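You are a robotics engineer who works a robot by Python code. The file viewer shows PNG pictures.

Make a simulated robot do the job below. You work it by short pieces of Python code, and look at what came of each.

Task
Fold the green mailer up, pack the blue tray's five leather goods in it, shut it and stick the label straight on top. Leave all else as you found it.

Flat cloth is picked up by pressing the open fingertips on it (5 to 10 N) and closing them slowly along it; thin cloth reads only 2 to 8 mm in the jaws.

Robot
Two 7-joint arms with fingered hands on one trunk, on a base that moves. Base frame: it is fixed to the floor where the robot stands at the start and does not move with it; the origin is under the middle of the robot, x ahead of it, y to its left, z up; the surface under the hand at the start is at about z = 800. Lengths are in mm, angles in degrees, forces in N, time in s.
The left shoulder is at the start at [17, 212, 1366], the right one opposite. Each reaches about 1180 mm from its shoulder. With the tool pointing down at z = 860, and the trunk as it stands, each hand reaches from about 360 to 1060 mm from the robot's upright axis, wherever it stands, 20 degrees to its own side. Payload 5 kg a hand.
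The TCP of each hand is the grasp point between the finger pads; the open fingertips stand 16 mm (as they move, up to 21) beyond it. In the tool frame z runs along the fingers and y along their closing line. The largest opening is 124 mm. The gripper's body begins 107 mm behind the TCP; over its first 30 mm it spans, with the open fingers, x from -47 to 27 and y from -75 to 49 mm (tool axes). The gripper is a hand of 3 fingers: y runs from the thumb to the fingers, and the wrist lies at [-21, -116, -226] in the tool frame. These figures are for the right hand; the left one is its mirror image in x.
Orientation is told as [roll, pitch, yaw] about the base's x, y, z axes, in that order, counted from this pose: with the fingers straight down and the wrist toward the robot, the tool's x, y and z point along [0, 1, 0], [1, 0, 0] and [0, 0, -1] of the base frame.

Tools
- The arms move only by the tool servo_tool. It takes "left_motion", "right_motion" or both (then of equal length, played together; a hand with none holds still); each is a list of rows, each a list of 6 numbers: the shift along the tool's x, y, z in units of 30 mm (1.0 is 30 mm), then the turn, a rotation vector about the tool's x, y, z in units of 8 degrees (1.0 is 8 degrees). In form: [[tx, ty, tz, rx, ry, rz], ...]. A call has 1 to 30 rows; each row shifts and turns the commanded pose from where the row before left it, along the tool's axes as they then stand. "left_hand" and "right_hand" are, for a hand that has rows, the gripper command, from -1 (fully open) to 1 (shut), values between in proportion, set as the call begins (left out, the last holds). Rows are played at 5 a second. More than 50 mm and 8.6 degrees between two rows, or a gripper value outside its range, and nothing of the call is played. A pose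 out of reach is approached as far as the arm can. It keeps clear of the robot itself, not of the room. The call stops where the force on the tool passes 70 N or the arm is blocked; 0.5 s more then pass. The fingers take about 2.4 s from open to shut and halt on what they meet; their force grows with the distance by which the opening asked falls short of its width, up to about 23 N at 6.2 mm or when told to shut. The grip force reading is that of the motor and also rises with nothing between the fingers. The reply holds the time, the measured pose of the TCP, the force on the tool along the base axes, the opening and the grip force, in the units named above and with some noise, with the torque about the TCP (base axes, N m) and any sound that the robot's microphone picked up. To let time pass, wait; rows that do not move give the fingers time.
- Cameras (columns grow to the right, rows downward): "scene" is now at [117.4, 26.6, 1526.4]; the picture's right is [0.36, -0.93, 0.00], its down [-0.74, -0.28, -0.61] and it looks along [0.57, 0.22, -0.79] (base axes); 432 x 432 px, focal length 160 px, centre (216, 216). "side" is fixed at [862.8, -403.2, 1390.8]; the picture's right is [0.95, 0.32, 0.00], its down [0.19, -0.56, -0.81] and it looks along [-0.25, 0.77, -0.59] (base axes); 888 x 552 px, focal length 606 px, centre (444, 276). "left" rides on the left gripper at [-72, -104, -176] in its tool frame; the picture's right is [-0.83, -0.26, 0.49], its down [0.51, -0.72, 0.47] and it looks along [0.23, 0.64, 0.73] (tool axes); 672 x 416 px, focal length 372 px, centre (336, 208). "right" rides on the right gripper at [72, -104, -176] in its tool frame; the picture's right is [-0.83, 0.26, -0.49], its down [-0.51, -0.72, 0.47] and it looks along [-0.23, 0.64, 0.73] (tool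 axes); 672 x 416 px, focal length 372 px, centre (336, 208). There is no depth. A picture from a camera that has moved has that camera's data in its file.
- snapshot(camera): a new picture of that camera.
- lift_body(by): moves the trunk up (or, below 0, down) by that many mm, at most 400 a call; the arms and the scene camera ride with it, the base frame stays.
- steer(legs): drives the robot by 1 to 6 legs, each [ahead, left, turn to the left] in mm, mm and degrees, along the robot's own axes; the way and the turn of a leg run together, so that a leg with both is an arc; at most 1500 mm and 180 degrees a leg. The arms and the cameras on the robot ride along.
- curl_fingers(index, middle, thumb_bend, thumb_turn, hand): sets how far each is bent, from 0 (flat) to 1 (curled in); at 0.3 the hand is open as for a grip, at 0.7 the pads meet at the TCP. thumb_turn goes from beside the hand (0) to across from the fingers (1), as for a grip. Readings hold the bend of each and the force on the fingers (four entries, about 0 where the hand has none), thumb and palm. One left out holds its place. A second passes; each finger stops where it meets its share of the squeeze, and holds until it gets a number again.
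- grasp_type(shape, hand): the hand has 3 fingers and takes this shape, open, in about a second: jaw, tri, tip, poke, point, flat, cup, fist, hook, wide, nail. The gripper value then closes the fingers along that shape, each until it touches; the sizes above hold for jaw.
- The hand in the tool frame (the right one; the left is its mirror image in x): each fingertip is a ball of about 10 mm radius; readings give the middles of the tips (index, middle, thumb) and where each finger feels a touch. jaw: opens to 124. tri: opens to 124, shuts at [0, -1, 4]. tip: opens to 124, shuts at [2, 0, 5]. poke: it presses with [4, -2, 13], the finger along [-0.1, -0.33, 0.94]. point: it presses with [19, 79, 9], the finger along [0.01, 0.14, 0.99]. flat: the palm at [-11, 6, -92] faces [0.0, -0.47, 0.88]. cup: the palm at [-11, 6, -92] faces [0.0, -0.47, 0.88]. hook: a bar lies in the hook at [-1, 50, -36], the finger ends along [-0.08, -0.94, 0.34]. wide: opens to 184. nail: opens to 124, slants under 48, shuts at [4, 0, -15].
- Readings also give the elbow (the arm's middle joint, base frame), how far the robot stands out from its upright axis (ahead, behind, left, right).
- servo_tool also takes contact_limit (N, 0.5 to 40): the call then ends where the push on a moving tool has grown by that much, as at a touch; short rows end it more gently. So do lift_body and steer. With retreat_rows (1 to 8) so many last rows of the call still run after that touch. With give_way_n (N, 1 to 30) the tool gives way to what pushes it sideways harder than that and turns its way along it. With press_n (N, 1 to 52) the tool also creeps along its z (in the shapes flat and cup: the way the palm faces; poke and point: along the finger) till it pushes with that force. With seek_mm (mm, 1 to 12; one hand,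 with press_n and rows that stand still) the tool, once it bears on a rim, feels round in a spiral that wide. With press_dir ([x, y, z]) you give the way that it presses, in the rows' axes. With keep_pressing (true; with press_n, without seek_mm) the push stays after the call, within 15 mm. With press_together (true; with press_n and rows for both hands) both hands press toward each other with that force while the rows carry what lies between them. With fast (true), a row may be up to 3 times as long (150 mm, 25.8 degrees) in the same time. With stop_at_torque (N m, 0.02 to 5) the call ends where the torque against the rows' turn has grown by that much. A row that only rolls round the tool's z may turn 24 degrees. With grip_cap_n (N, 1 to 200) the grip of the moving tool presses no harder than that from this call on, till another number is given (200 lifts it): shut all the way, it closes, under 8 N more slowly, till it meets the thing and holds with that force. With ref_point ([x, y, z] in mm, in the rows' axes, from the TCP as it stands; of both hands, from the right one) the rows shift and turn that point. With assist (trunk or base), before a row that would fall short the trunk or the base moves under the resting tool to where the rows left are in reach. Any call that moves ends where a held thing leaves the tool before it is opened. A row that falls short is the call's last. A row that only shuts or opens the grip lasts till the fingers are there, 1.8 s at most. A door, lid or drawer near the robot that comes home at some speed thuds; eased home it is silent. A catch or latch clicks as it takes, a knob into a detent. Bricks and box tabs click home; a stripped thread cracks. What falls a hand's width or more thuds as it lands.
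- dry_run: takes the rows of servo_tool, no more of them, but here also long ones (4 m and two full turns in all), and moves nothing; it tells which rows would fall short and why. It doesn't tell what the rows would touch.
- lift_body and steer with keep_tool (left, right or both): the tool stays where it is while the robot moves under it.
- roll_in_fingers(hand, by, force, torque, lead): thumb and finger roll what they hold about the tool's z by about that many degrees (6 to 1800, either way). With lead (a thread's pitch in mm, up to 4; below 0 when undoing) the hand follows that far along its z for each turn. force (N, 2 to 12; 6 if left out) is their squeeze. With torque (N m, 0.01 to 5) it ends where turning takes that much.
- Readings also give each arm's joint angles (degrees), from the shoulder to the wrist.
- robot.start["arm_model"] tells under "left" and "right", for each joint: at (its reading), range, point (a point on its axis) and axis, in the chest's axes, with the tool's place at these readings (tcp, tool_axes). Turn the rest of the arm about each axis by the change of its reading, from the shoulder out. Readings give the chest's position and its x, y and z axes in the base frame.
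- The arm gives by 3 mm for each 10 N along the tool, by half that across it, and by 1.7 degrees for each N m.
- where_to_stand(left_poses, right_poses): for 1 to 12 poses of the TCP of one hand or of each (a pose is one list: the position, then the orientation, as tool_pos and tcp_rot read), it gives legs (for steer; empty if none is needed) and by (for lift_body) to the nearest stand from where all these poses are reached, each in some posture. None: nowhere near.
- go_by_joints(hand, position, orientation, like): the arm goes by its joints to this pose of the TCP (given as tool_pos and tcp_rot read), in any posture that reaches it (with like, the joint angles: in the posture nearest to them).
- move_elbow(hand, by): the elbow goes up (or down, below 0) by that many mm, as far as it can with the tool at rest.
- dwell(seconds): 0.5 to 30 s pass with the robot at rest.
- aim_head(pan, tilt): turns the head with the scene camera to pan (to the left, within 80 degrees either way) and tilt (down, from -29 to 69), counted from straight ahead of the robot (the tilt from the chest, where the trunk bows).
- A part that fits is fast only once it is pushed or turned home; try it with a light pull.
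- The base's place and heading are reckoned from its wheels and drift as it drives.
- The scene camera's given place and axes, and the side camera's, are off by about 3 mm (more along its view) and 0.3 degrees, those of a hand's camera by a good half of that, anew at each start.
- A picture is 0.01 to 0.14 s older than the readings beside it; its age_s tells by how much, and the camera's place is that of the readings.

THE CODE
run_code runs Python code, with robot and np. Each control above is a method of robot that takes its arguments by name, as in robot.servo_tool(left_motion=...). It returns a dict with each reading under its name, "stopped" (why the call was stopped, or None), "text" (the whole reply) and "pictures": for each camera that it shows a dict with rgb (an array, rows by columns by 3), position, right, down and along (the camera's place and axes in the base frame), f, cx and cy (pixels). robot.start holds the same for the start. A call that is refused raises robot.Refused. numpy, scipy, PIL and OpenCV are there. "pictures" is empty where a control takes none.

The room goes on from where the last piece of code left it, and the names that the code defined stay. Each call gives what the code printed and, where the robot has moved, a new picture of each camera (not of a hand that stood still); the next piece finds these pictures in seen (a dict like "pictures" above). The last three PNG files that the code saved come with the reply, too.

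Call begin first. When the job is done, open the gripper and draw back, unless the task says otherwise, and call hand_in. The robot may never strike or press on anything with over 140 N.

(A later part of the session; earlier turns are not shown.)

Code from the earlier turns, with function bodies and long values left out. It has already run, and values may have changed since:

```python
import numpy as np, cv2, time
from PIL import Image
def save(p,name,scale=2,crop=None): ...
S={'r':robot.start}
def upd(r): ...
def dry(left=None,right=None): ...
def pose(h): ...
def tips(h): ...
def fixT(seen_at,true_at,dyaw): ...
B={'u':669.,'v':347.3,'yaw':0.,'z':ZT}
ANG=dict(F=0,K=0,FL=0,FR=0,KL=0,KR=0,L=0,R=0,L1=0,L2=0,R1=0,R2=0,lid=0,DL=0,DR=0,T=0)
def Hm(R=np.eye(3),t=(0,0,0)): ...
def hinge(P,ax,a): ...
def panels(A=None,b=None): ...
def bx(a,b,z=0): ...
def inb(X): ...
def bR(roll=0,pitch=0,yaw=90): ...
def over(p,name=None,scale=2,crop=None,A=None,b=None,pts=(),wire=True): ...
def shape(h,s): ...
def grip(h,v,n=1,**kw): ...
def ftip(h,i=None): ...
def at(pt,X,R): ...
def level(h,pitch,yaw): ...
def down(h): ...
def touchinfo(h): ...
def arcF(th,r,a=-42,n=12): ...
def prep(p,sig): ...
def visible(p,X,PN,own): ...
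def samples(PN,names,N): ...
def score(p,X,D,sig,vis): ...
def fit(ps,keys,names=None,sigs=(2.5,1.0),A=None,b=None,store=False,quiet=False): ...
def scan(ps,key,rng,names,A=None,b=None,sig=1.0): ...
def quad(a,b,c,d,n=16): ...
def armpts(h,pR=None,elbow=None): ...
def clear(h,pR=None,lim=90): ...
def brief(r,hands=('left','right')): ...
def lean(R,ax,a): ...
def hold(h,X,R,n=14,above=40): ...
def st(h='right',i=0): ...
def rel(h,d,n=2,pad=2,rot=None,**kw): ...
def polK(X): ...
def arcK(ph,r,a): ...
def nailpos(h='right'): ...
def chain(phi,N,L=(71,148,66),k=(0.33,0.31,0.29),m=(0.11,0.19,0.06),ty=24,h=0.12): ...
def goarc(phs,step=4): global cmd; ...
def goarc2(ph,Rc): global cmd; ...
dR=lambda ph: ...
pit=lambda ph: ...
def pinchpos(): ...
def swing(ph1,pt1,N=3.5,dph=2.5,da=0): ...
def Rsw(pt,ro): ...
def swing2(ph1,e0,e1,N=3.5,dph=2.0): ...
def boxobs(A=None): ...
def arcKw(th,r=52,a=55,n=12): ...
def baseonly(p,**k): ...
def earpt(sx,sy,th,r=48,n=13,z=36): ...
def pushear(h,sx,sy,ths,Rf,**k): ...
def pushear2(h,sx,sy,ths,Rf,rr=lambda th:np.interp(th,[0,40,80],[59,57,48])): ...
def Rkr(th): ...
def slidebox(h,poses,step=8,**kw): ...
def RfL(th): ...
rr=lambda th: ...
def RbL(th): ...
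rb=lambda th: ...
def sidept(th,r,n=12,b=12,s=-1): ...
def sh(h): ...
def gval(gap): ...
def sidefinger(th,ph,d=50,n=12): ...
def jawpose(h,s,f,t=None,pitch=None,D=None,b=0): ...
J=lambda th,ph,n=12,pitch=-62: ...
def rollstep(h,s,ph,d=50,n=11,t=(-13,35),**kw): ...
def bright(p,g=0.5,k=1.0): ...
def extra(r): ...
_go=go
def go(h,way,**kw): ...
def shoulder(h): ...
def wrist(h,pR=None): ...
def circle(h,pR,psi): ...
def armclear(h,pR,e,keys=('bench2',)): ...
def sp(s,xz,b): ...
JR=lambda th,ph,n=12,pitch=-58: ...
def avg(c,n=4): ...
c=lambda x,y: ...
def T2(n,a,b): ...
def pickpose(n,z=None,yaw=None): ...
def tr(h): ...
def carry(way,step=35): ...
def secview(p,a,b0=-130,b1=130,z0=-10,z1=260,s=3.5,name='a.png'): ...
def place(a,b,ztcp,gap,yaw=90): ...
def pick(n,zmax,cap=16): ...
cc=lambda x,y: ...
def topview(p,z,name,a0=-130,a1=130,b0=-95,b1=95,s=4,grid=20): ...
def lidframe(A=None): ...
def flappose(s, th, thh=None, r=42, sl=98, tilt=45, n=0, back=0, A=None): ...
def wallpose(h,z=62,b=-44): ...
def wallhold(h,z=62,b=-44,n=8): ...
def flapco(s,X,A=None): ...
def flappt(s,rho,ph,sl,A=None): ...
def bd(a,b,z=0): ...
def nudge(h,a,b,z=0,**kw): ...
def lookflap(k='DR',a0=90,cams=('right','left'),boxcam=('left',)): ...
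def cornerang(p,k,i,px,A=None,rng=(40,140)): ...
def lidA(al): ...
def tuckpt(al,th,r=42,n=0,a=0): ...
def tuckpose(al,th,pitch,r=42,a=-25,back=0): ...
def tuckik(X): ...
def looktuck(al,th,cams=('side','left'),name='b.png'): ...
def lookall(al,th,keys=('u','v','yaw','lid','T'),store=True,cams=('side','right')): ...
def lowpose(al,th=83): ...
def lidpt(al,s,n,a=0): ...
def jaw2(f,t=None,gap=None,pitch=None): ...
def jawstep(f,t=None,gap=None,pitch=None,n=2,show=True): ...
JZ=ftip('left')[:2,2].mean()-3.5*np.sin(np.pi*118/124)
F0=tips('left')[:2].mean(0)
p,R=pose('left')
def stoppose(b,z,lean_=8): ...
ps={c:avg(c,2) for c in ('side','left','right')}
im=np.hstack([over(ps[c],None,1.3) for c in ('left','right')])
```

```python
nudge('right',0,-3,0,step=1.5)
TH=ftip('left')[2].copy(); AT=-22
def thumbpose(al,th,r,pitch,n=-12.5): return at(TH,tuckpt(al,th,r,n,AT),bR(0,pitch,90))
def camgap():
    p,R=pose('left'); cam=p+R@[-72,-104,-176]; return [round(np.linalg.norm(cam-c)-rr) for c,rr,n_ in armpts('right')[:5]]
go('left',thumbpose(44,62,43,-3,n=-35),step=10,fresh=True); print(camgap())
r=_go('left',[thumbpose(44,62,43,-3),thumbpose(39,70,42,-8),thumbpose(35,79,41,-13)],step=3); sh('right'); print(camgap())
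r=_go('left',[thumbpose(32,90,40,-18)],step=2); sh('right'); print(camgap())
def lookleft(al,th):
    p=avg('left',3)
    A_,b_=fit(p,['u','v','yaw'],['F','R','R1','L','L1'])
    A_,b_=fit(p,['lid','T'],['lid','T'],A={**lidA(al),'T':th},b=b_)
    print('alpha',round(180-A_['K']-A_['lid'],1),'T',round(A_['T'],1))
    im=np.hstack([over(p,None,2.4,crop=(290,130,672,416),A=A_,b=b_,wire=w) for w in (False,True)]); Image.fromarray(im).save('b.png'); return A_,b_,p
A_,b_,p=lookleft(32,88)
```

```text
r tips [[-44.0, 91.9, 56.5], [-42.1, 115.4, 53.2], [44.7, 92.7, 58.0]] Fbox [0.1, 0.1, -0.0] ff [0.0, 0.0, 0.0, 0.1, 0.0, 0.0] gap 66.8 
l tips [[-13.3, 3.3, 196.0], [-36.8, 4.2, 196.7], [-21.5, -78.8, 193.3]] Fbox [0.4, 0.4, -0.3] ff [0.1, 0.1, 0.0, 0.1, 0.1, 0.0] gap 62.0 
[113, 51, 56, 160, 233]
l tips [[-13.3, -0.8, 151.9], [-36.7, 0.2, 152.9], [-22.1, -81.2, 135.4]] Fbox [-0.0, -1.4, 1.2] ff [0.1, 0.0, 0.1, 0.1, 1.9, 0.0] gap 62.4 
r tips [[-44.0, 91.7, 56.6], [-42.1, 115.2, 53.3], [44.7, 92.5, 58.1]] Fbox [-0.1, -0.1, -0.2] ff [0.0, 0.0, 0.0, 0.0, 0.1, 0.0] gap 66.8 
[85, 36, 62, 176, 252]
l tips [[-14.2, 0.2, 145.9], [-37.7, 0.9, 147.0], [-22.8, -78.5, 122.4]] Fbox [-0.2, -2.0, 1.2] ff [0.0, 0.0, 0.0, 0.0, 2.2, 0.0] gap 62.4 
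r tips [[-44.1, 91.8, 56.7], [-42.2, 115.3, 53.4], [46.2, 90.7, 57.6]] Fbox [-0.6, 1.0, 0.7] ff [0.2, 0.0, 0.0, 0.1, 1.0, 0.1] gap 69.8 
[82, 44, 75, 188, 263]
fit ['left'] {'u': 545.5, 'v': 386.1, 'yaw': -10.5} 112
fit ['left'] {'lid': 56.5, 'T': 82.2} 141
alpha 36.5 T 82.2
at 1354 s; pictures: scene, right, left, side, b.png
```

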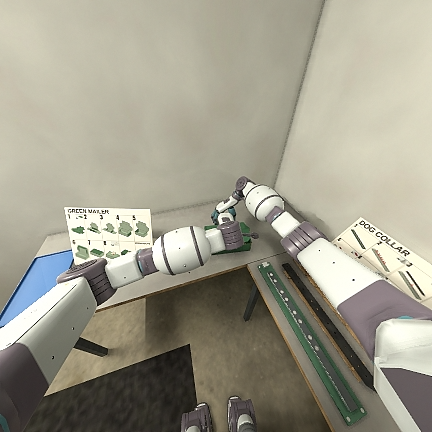

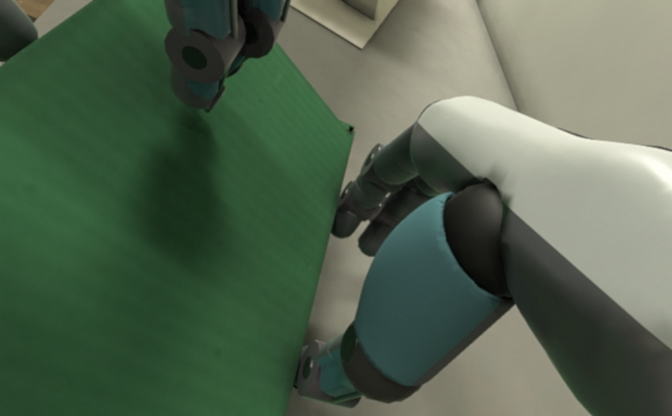

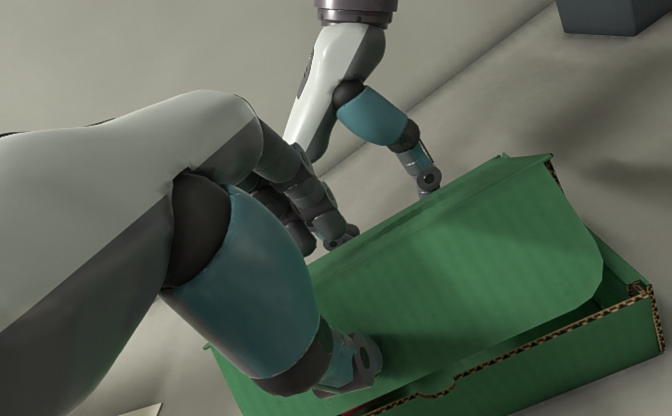

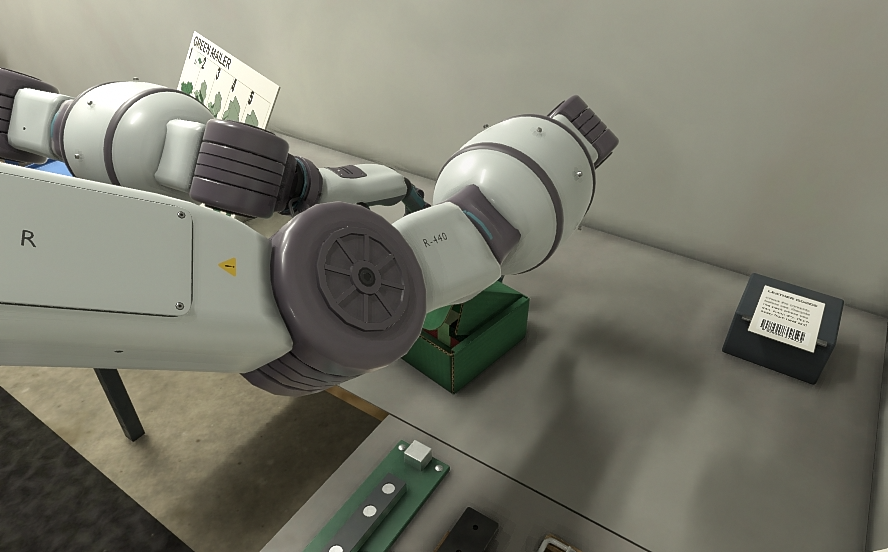

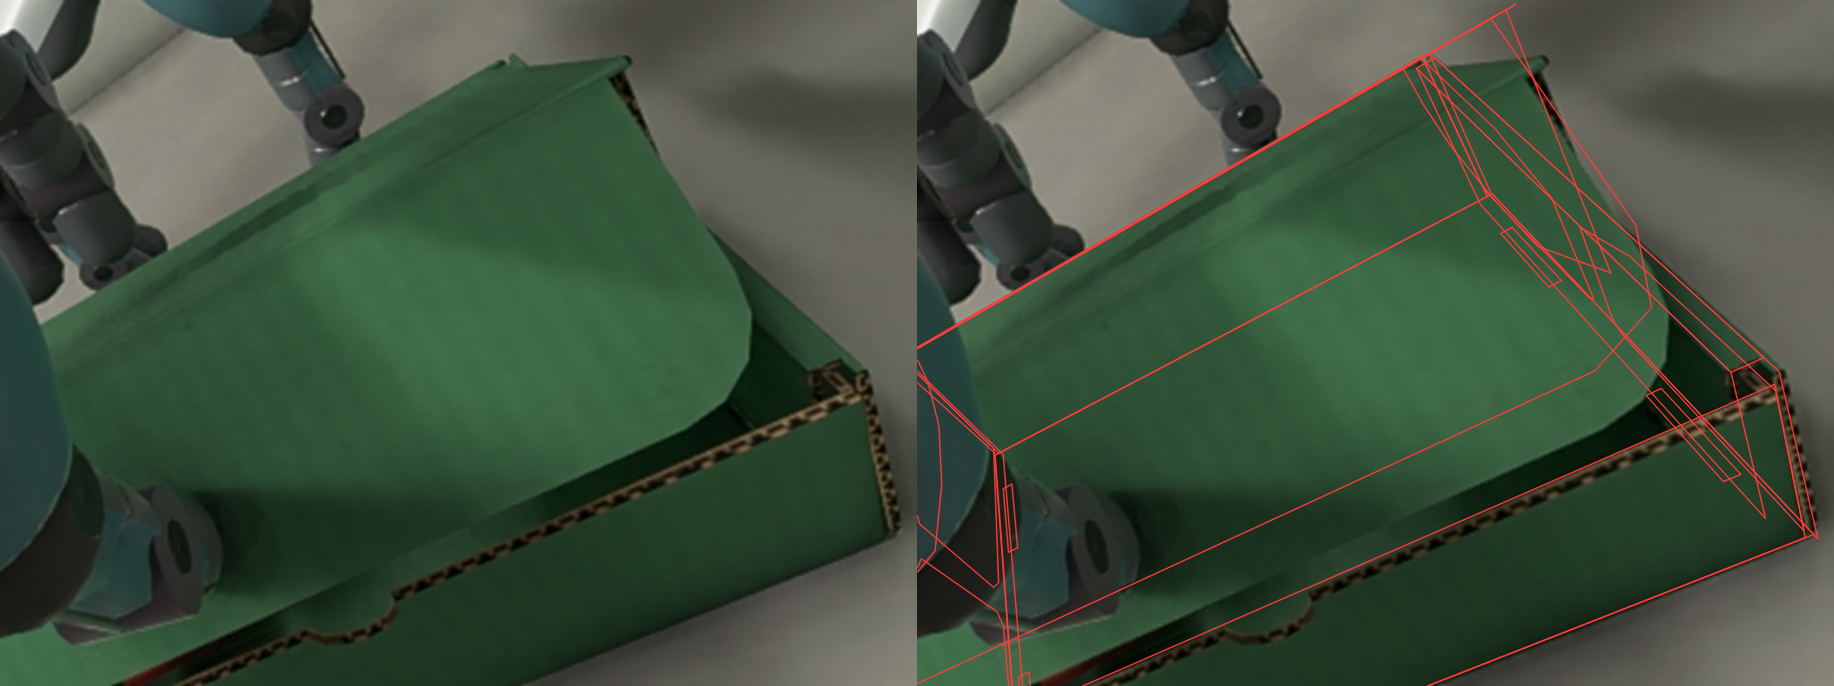

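```python
def tuckout(al,th,b=None):
    sv=dict(B); B.update(b or {})
    pts=[(102.7,3),(102.7,46.3),(97,60.3),(83,66),(-20,66)]
    P=np.array([tuckpt(al,th,r,-3,a) for a,r in pts]); Q=np.array([lidpt(al,0,-3,107.7),lidpt(al,149,-3,107.7),lidpt(al,149,-3,-20)])
    B.update(sv); return P,Q
def lineS(P,N=2.5):
    X=[];D=[]
    for a,b in zip(P[:-1],P[1:]):
        k=max(1,int(np.linalg.norm(b-a)/N)); t=(np.arange(k)+.5)/k; X.append(a+t[:,None]*(b-a)); D.append(np.tile((b-a)/np.linalg.norm(b-a),(k,1)))
    return np.vstack(X),np.vstack(D)
def lookleft(al,th,da=7,dt=14,p=None):
    p=p or avg('left',3)
    A_,b_=fit(p,['u','v','yaw'],['F','R','R1','L','L1'])
    res=[]
    for a in np.arange(al-da,al+da+.1,0.5):
        for t in np.arange(th-dt,th+dt+.1,1):
            P,Q=tuckout(a,t,b_); s=0
            for L in (P,Q[:2]):
                X,D=lineS(L); s+=score(p,X,D,1.0,np.ones(len(X)))
            res.append((s,a,t))
    res.sort(reverse=True); print([(round(s),a,t) for s,a,t in res[:4]]); s,a,t=res[0]
    A_={**ANG,**lidA(a),'T':t}; P,Q=tuckout(a,t,b_)
    sv=dict(B); B.update(b_); print('tip outer corner (b,z)',inb(P[3])[1:].round(1),'tips',inb(tips('left'))[:,1:].round(1).tolist()); B.update(sv)
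    im=np.hstack([over(p,None,2.4,crop=(290,130,672,416),wire=False),over(p,None,2.4,crop=(290,130,672,416),wire=False,pts=list(P)+list(Q)+list(panels(A_,b_)['F']))]); Image.fromarray(im).save('b.png'); return A_,b_,p
A_,b_,p=lookleft(32,86,p=p)
```

```text
fit ['left'] {'u': 545.5, 'v': 386.1, 'yaw': -10.5} 112
[(94, np.float64(30.0), np.float64(92.0)), (91, np.float64(30.5), np.float64(91.0)), (90, np.float64(30.0), np.float64(73.0)), (90, np.float64(30.0), np.float64(72.0))]
tip outer corner (b,z) [-82.4  88. ] tips [[-1.6, 145.9], [-1.1, 147.0], [-80.3, 122.4]]
at 1354 s; pictures: b.png
```

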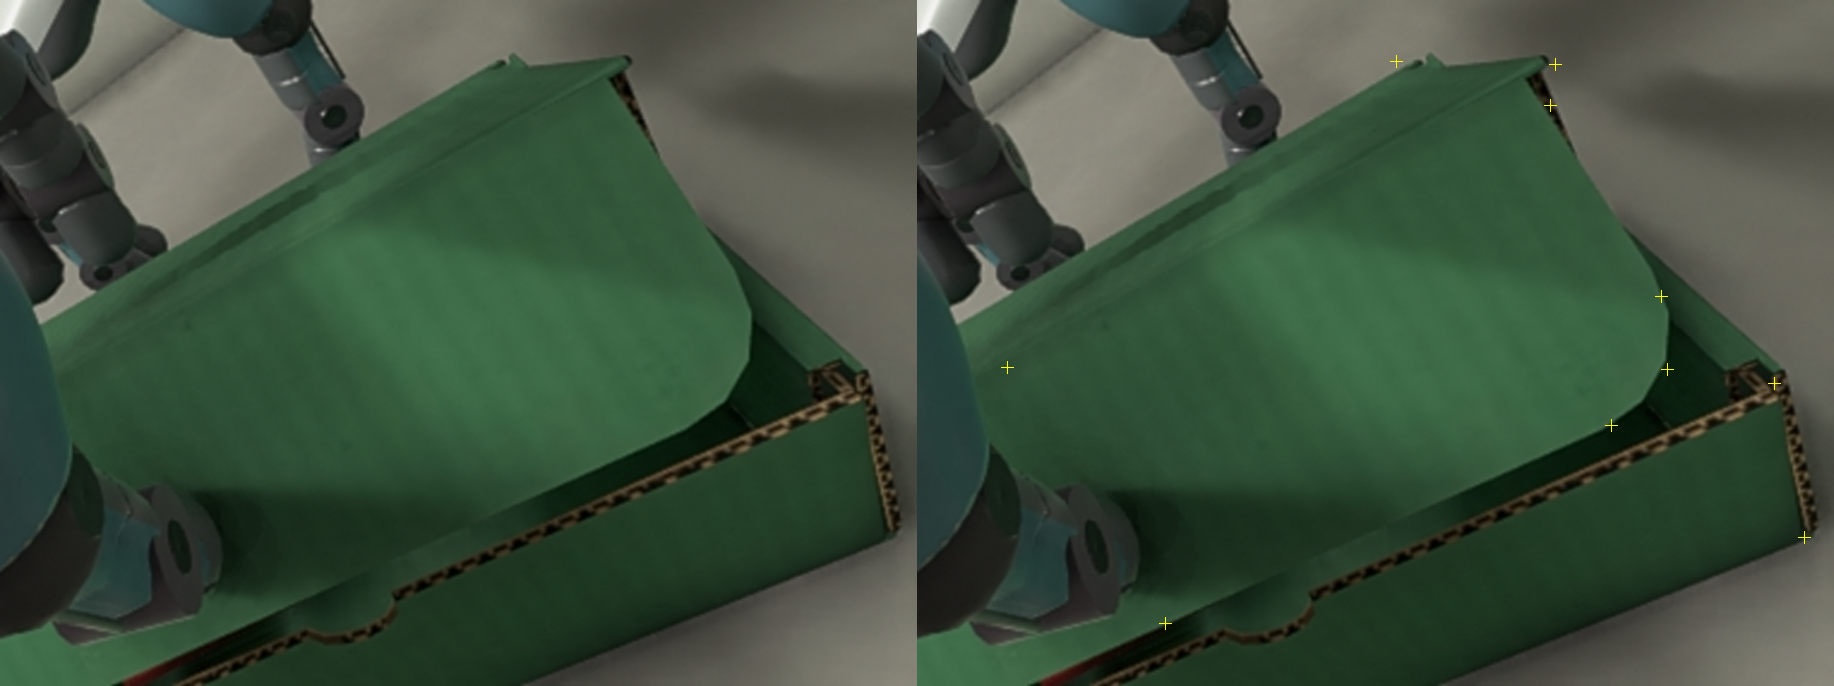

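```python
B.update(b_)
r=_go('left',[thumbpose(31,96,39,-20),thumbpose(30,104,38,-22)],step=2); sh('right'); print(camgap())
def fromthumb(al,n=13):
    X=inb(tips('left')[2]); H=inb(lidpt(al,148,0)); d=(X-H)[1:]; rho=np.linalg.norm(d)
    dirn=np.degrees(np.arctan2(-d[0],d[1]))+np.degrees(np.arcsin(n/rho)); th=dirn-90+al
    return round(th,1),'r',round(np.sqrt(rho**2-n**2),1),'tip',inb(tuckpt(al,th,66,-3))[1:].round(1)
A_,b_,p=lookleft(30,100,dt=10); B.update(b_)
for a in (28,29,30,31,32): print(a,fromthumb(a))
```

```text
l tips [[-14.2, 4.3, 142.0], [-37.7, 5.0, 143.1], [-22.8, -72.6, 113.2]] Fbox [0.8, -3.2, 1.6] ff [0.0, 0.0, 0.0, 0.1, 3.9, 0.0] gap 61.8 
r tips [[-43.5, 90.1, 56.8], [-41.9, 113.6, 53.5], [46.8, 89.9, 57.7]] Fbox [-0.1, 2.5, 0.3] ff [1.2, 0.0, 0.0, 0.0, 1.6, 0.0] gap 69.8 
[89, 54, 83, 194, 268]
fit ['left'] {'u': 547.1, 'v': 388.5, 'yaw': -11.4} 92
[(100, np.float64(28.5), np.float64(104.0)), (99, np.float64(28.5), np.float64(105.0)), (98, np.float64(28.0), np.float64(105.0)), (98, np.float64(28.0), np.float64(106.0))]
tip outer corner (b,z) [-70.1  78.4] tips [[1.4, 142.0], [1.7, 143.1], [-75.6, 113.2]]
28 (np.float64(96.9), 'r', np.float64(34.1), 'tip', array([-77.8,  79.9]))
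29 (np.float64(97.4), 'r', np.float64(36.8), 'tip', array([-77.1,  82.4]))
30 (np.float64(97.9), 'r', np.float64(39.5), 'tip', array([-76.4,  84.9]))
31 (np.float64(98.4), 'r', np.float64(42.1), 'tip', array([-75.6,  87.4]))
32 (np.float64(98.9), 'r', np.float64(44.8), 'tip', array([-74.8,  89.8]))
at 1356 s; pictures: scene, left, side, b.png
```

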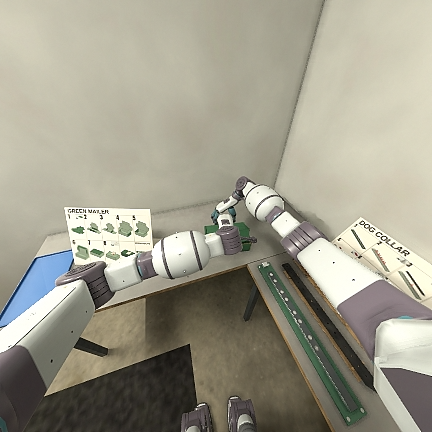

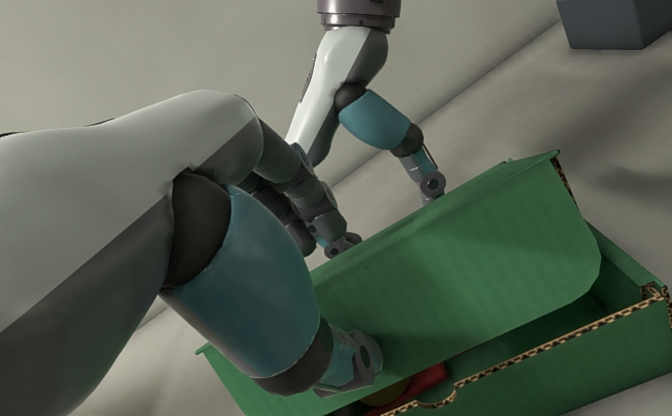

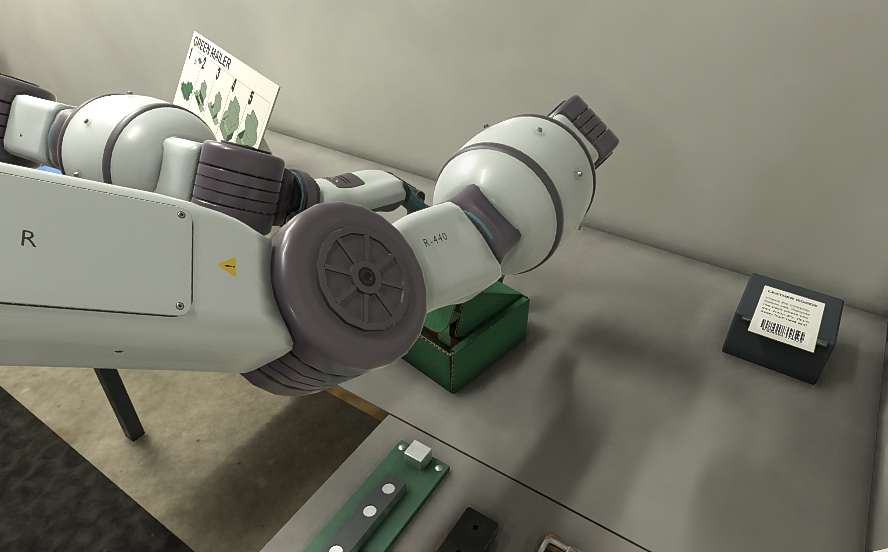

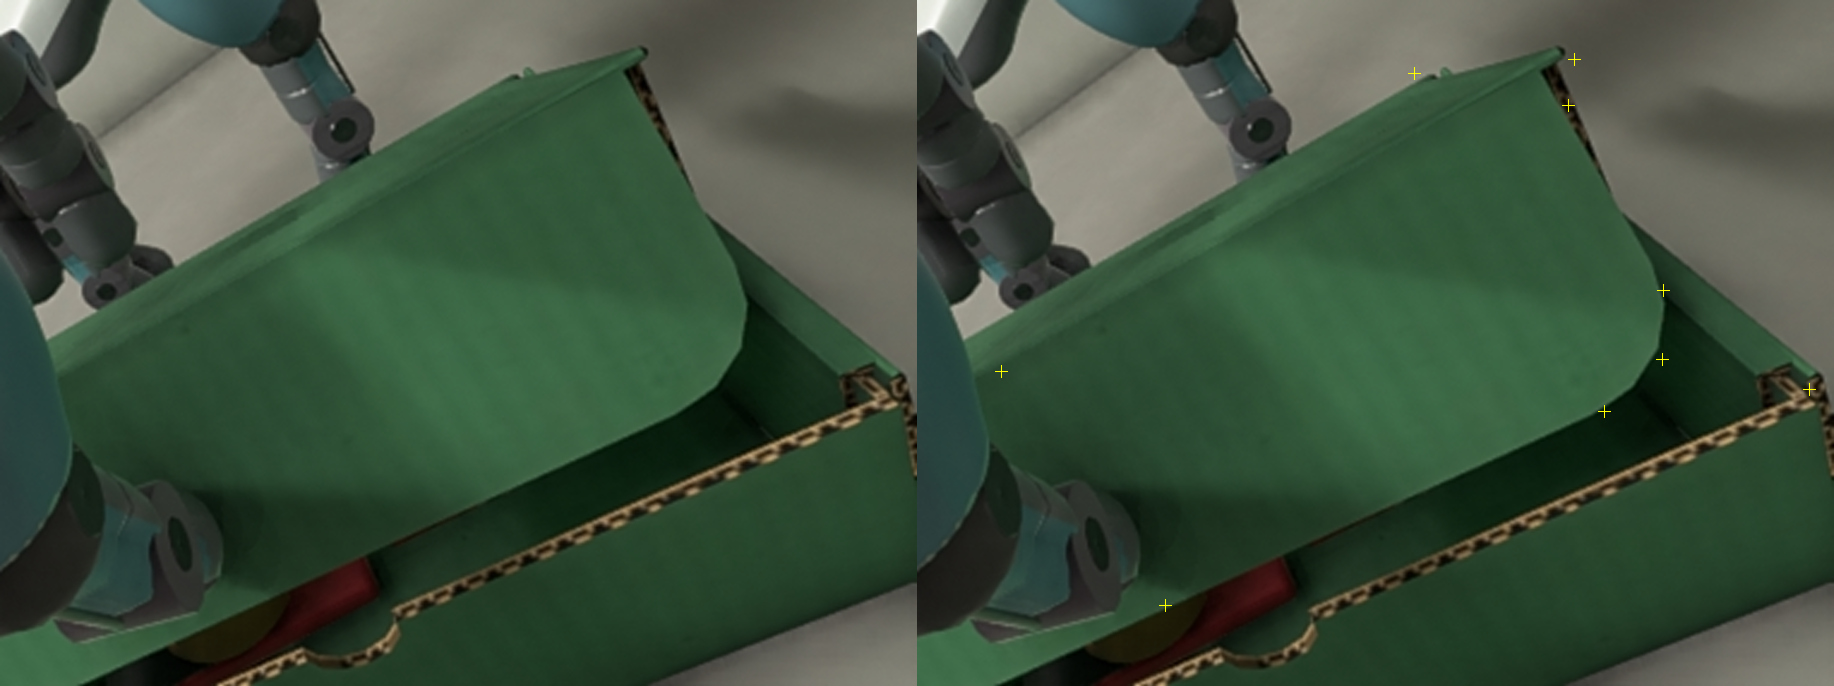

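```python
r=nudge('left',0,1.0,-2,step=1.5)
r=nudge('left',0,-2,-10,step=2)
A_,b_,p=lookleft(25,102,da=5,dt=8); 
if abs(r['left_ft_force'][2])<4.5:
    r=nudge('left',0,-1.3,-9,step=2); sh('right')
    A_,b_,p=lookleft(22,102,da=5,dt=8)
for a in (21,22,23,24): print(a,fromthumb(a))
```

```text
l tips [[-13.5, 3.5, 141.0], [-37.0, 3.9, 142.1], [-20.8, -73.5, 112.2]] Fbox [0.6, -3.3, 1.7] ff [0.0, 0.0, 0.1, 0.1, 3.9, 0.0] gap 62.1 
l tips [[-14.2, 1.2, 130.3], [-37.7, 1.6, 131.4], [-21.5, -75.8, 101.5]] Fbox [0.6, -3.1, 1.8] ff [0.0, 0.1, 0.1, 0.0, 3.7, 0.0] gap 62.0 
fit ['left'] {'u': 546.0, 'v': 385.8, 'yaw': -10.6} 103
[(102, np.float64(25.0), np.float64(106.0)), (99, np.float64(24.5), np.float64(107.0)), (95, np.float64(25.0), np.float64(105.0)), (94, np.float64(24.5), np.float64(106.0))]
tip outer corner (b,z) [-68.   68.7] tips [[4.3, 130.3], [5.0, 131.4], [-72.6, 101.5]]
l tips [[-16.4, -1.0, 119.7], [-39.9, -0.7, 120.8], [-23.8, -77.6, 91.9]] Fbox [0.2, -2.3, 1.4] ff [0.1, 0.0, 0.0, 0.0, 2.8, 0.0] gap 61.5 
r tips [[-47.0, 85.9, 55.6], [-44.8, 110.4, 53.6], [44.3, 88.2, 58.0]] Fbox [0.3, 3.1, 0.5] ff [1.4, 0.0, 0.0, 0.0, 1.3, 0.0] gap 70.2 
fit ['left'] {'u': 545.7, 'v': 388.2, 'yaw': -11.3} 117
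[(98, np.float64(21.0), np.float64(107.0)), (96, np.float64(20.5), np.float64(108.0)), (95, np.float64(21.5), np.float64(106.0)), (94, np.float64(21.5), np.float64(107.0))]
tip outer corner (b,z) [-66.4  58.3] tips [[-0.4, 119.7], [0.1, 120.8], [-76.9, 91.9]]
21 (np.float64(101.0), 'r', np.float64(34.8), 'tip', array([-73.2,  59.5]))
22 (np.float64(101.2), 'r', np.float64(37.5), 'tip', array([-73.1,  62.1]))
23 (np.float64(101.5), 'r', np.float64(40.2), 'tip', array([-72.9,  64.7]))
24 (np.float64(101.8), 'r', np.float64(42.9), 'tip', array([-72.7,  67.2]))
at 1361 s; pictures: scene, left, side, b.png
```

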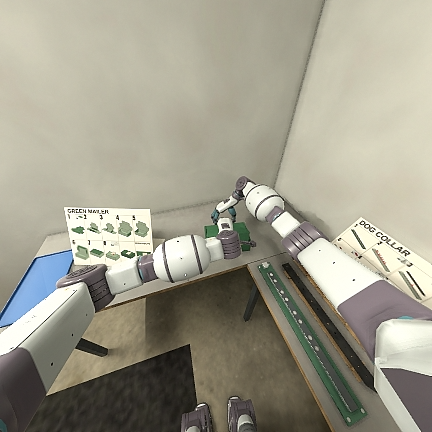

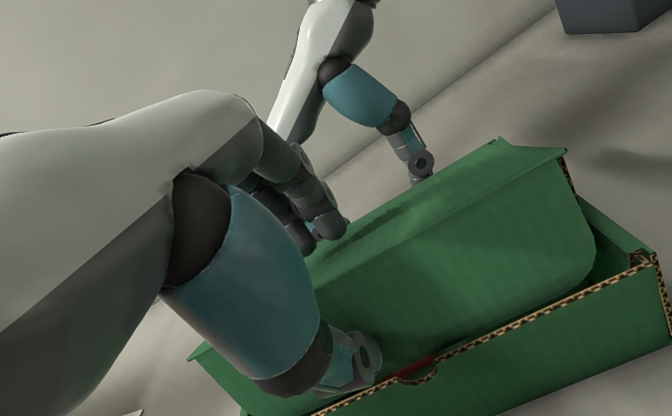

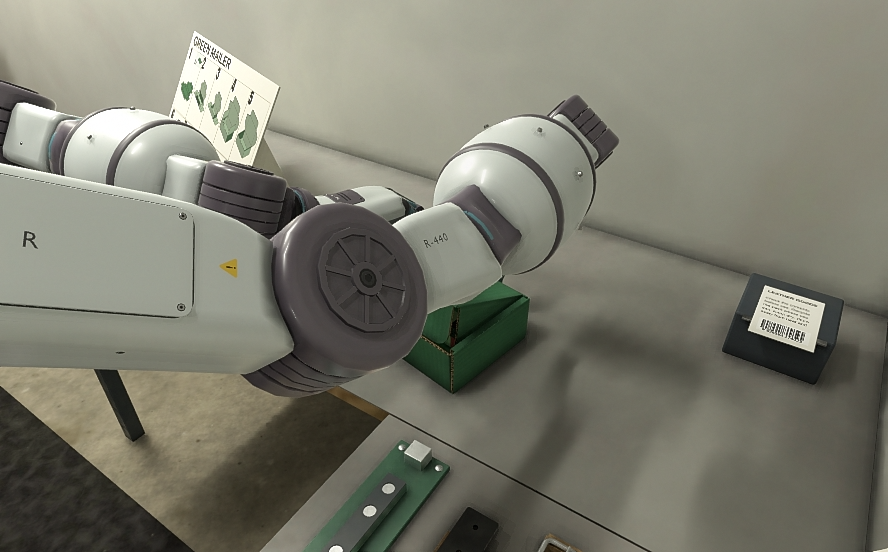

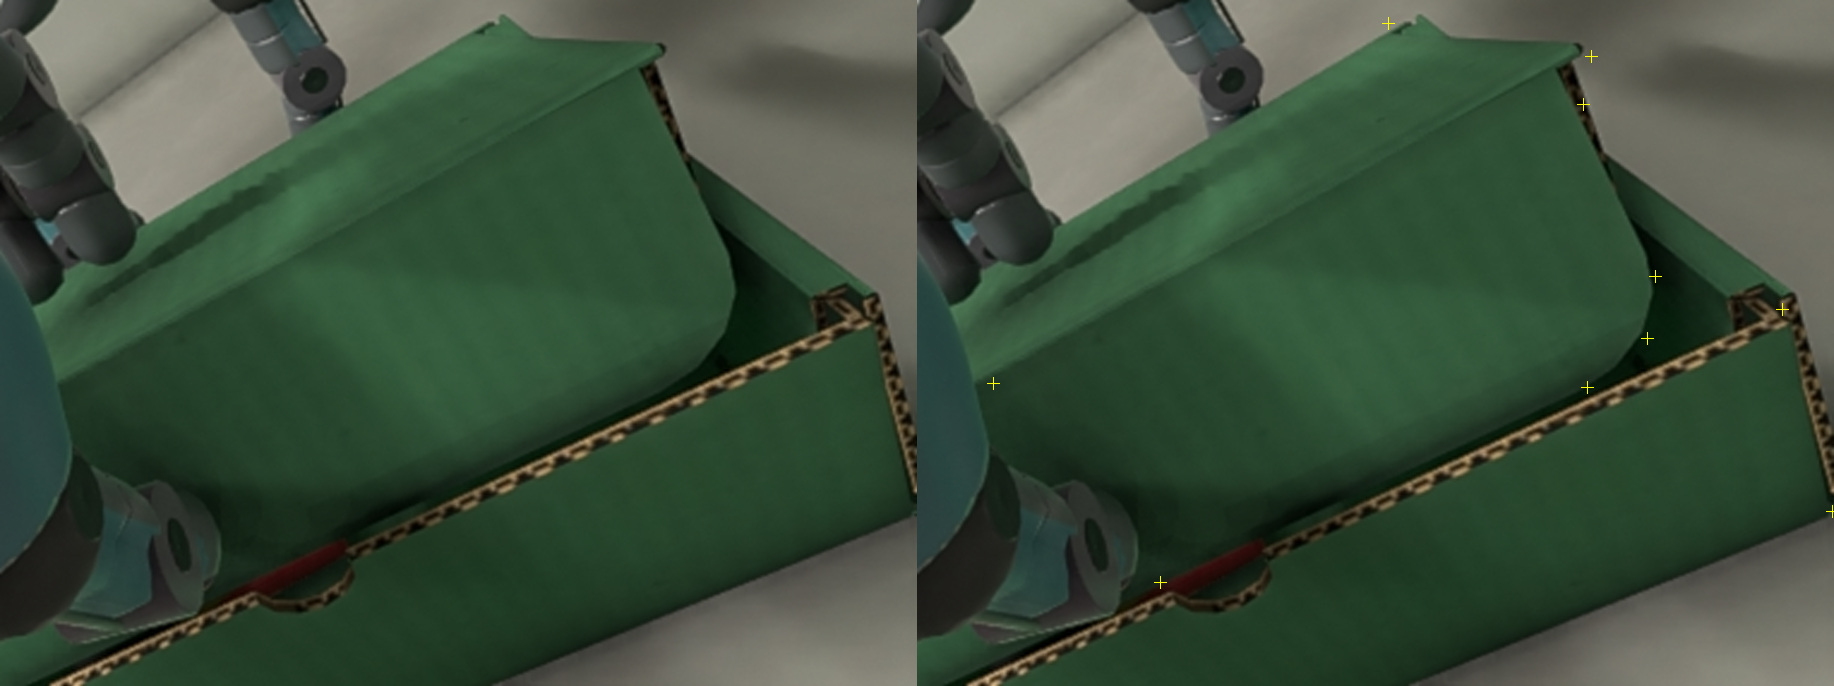

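```python
B.update(u=546.0,v=386.8,yaw=-10.6)
T=inb(tips('left')[2]); print(T)
def thp(b,z,pitch): return at(TH,bx(T[0],b,z),bR(0,pitch,90))
r=_go('left',[thp(T[1]+0.5,88,-19)],step=2,astep=1.5)
r=_go('left',[thp(-86,89,-14.5)],step=2,astep=1.5)
save(avg('left',2),'a.png',1.5)
r=_go('left',[thp(-92,91,-7)],step=2,astep=1.5); sh('right')
save(avg('left',2),'b.png',1.5)
```

```text
[-24.22210882 -75.33169722  91.88895166]
l tips [[-15.3, 3.2, 113.4], [-38.8, 3.9, 114.5], [-23.7, -75.7, 89.1]] Fbox [0.8, -2.7, 1.2] ff [0.1, 0.0, 0.1, 0.0, 2.6, 0.0] gap 62.0 
l tips [[-17.1, -4.5, 108.2], [-40.6, -3.6, 109.4], [-26.9, -83.8, 89.8]] Fbox [0.4, 2.0, 2.6] ff [0.1, 3.9, 0.0, 0.1, 0.0, 0.0] gap 61.1 
l tips [[-16.4, -9.1, 100.4], [-40.4, -8.4, 101.7], [-26.3, -90.2, 92.5]] Fbox [-0.5, 0.9, 2.9] ff [0.0, 2.7, 0.0, 0.0, 0.0, 0.1] gap 61.3 
r tips [[-45.8, 87.7, 56.3], [-42.6, 112.3, 53.1], [46.1, 88.8, 57.3]] Fbox [0.4, 0.2, 0.4] ff [0.0, 0.0, 0.0, 0.0, 0.0, 0.0] gap 69.0
at 1366 s; pictures: scene, left, side, a.png, b.png
```

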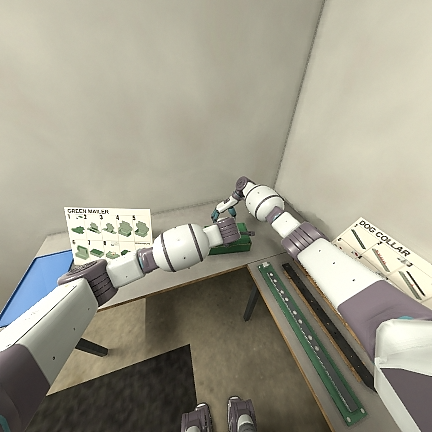

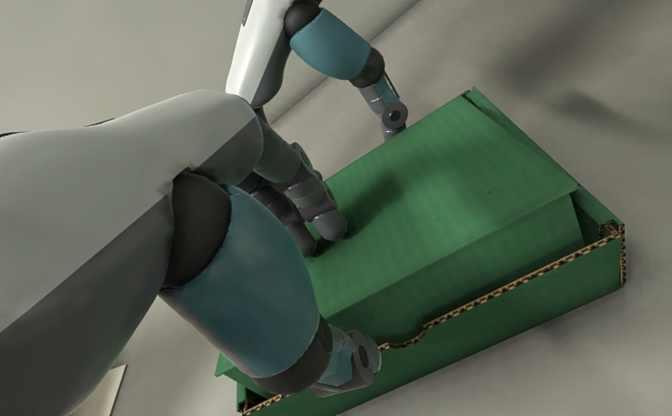

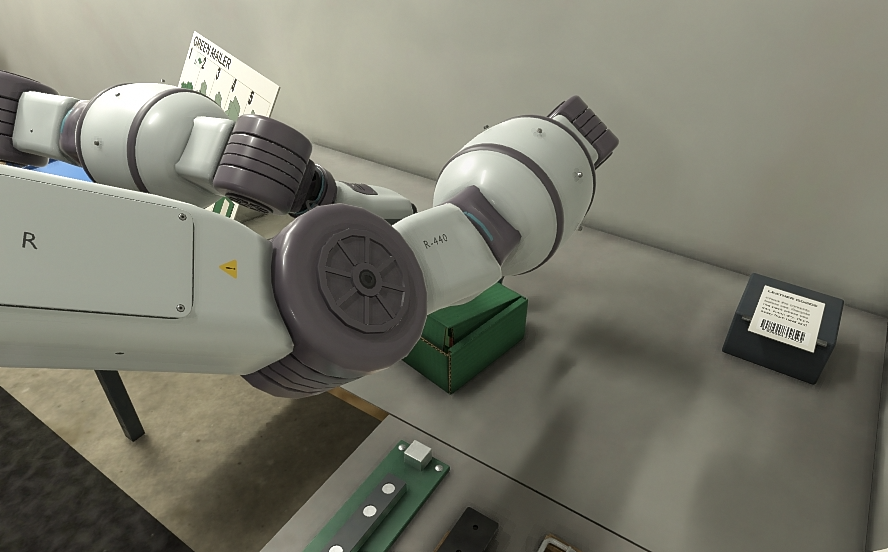

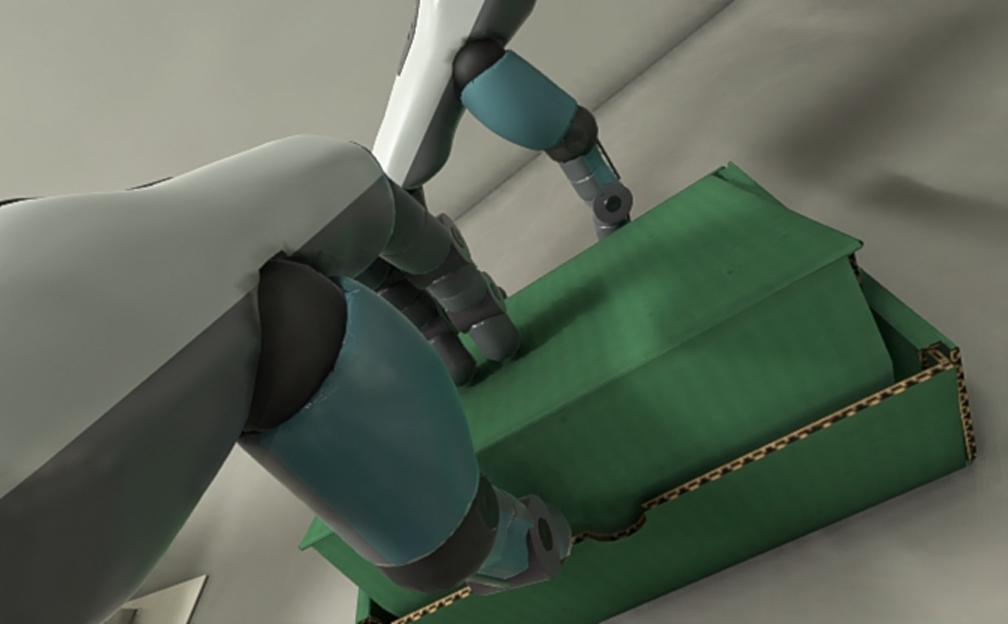

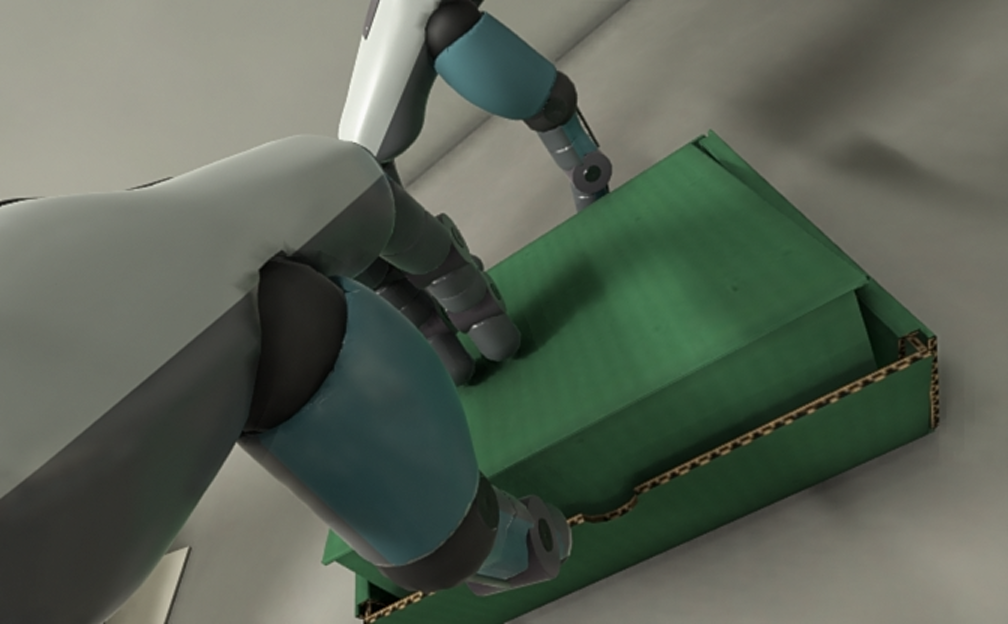

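```python
for pt in (-2,1,3,5):
    r=_go('left',[thp(-93,91,pt)],step=2,astep=1.2)
    F=r.get('left_mean force',r['left_ft_force'])
    if F[2]>8: break
touchinfo('left')
save(avg('left',2),'b.png',1.5)
```

```text
l tips [[-16.3, -10.3, 92.5], [-40.6, -10.3, 92.8], [-25.8, -91.7, 91.9]] Fbox [-0.3, 0.4, 1.4] ff [0.1, 1.4, 0.0, 0.0, 0.0, 0.0] gap 61.4 
l tips [[-16.4, -11.5, 88.8], [-40.2, -11.5, 89.5], [-26.1, -92.8, 92.4]] Fbox [0.2, -0.2, 1.3] ff [0.0, 0.0, 0.1, 0.0, 0.0, 0.0] gap 61.2 
l tips [[-16.6, -10.9, 85.3], [-41.5, -10.0, 86.7], [-26.0, -92.1, 91.8]] Fbox [-0.7, 0.3, 1.4] ff [1.7, 0.0, 0.0, 0.1, 0.1, 0.1] gap 61.9 
l tips [[-17.9, -11.3, 83.4], [-42.1, -10.8, 84.0], [-26.7, -92.7, 92.0]] Fbox [0.4, 0.1, 0.9] ff [0.4, 0.0, 0.0, 0.1, 0.1, 0.0] gap 61.8 
  tips [[526.4, 379.0, 886.4], [502.7, 383.9, 887.0], [502.7, 300.6, 895.0]] touch [([531.4, 379.3, 874.9], [-4.9, 2.2, 11.3]), None, None]
at 1370 s; pictures: scene, left, side, b.png
```

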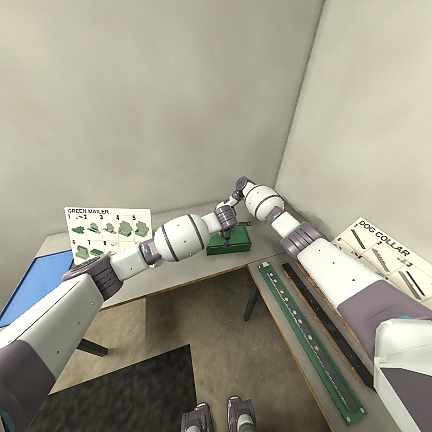

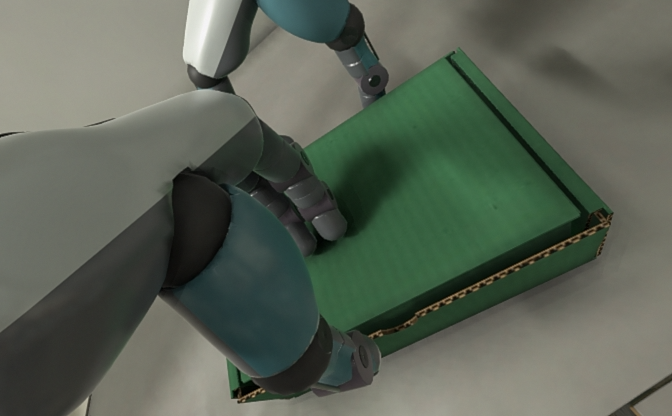

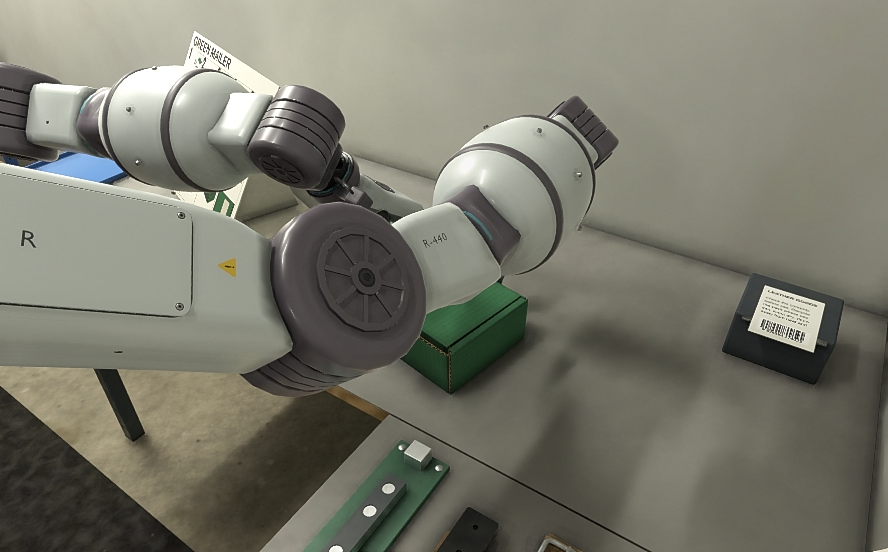

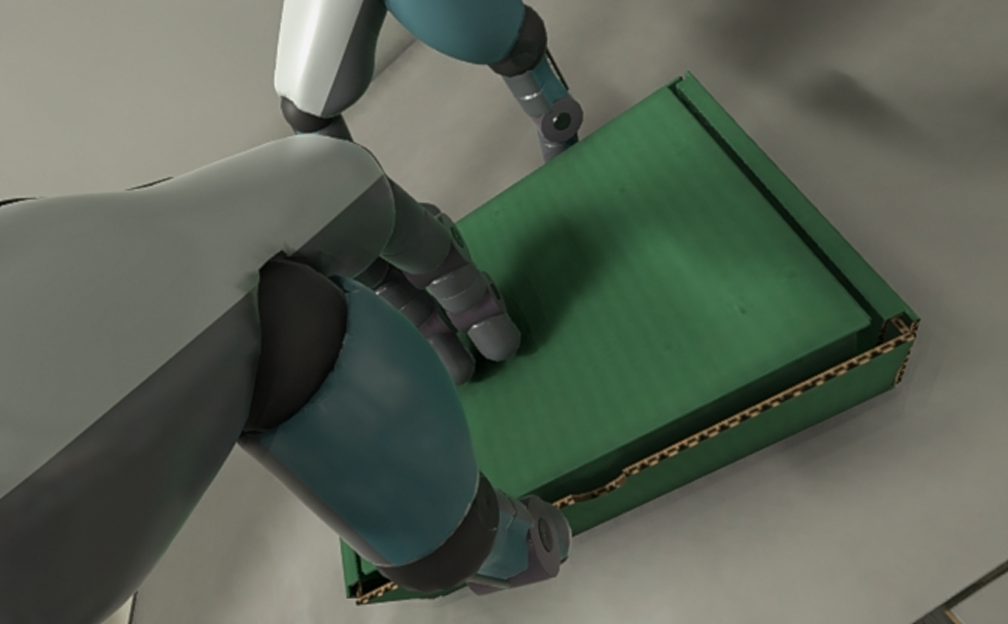

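```python
for i in range(4):
    r=nudge('left',0,0,-1.5,step=1.5)
    F=r.get('left_mean force',r['left_ft_force'])
    if F[2]>4.5: break
touchinfo('left'); p1=avg('left',2)
r=upd(robot.dwell(seconds=3)); sh('left')
r=nudge('left',0,0,20,step=2.5)
p2=avg('left',2)
im=np.hstack([over(q,None,2,crop=(200,30,672,416),wire=False) for q in (p1,p2)]); Image.fromarray(im).save('b.png')
```

```text
l tips [[-17.1, -10.8, 81.4], [-41.8, -10.0, 82.4], [-26.4, -91.9, 90.2]] Fbox [-0.1, -0.2, 1.6] ff [1.9, 0.0, 0.0, 0.0, 0.1, 0.0] gap 61.4 
l tips [[-14.7, -9.9, 80.2], [-40.3, -9.4, 80.9], [-24.9, -91.3, 88.9]] Fbox [-0.4, 0.5, 1.5] ff [0.8, 0.0, 0.0, 0.0, 0.1, 0.0] gap 62.0 
l tips [[-13.6, -10.6, 78.7], [-39.3, -8.8, 80.1], [-24.0, -90.7, 87.9]] Fbox [-0.5, -0.9, 3.3] ff [4.2, 0.0, 0.1, 0.0, 0.0, 0.0] gap 61.8 
l tips [[-14.1, -10.0, 79.9], [-39.9, -9.6, 80.4], [-24.8, -91.5, 88.0]] Fbox [0.2, -0.6, 6.2] ff [6.4, 0.1, 0.0, 0.0, 0.0, 0.1] gap 61.8 
  tips [[530.3, 379.6, 882.9], [505.0, 384.7, 883.4], [504.7, 301.4, 891.0]] touch [([535.0, 380.3, 871.1], [-4.5, 2.5, 11.6]), None, None]
l tips [[-15.1, -9.2, 80.5], [-39.7, -9.3, 79.9], [-24.7, -91.2, 87.5]] Fbox [1.4, -0.3, 5.7] ff [5.1, 0.0, 0.0, 0.0, 0.0, 0.0] gap 61.9 
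l tips [[-16.4, -9.5, 97.9], [-41.8, -9.7, 99.2], [-26.5, -91.6, 107.1]] Fbox [-0.1, -0.3, 0.1] ff [0.0, 0.0, 0.1, 0.0, 0.0, 0.0] gap 61.9
at 1378 s; pictures: scene, left, side, b.png
```

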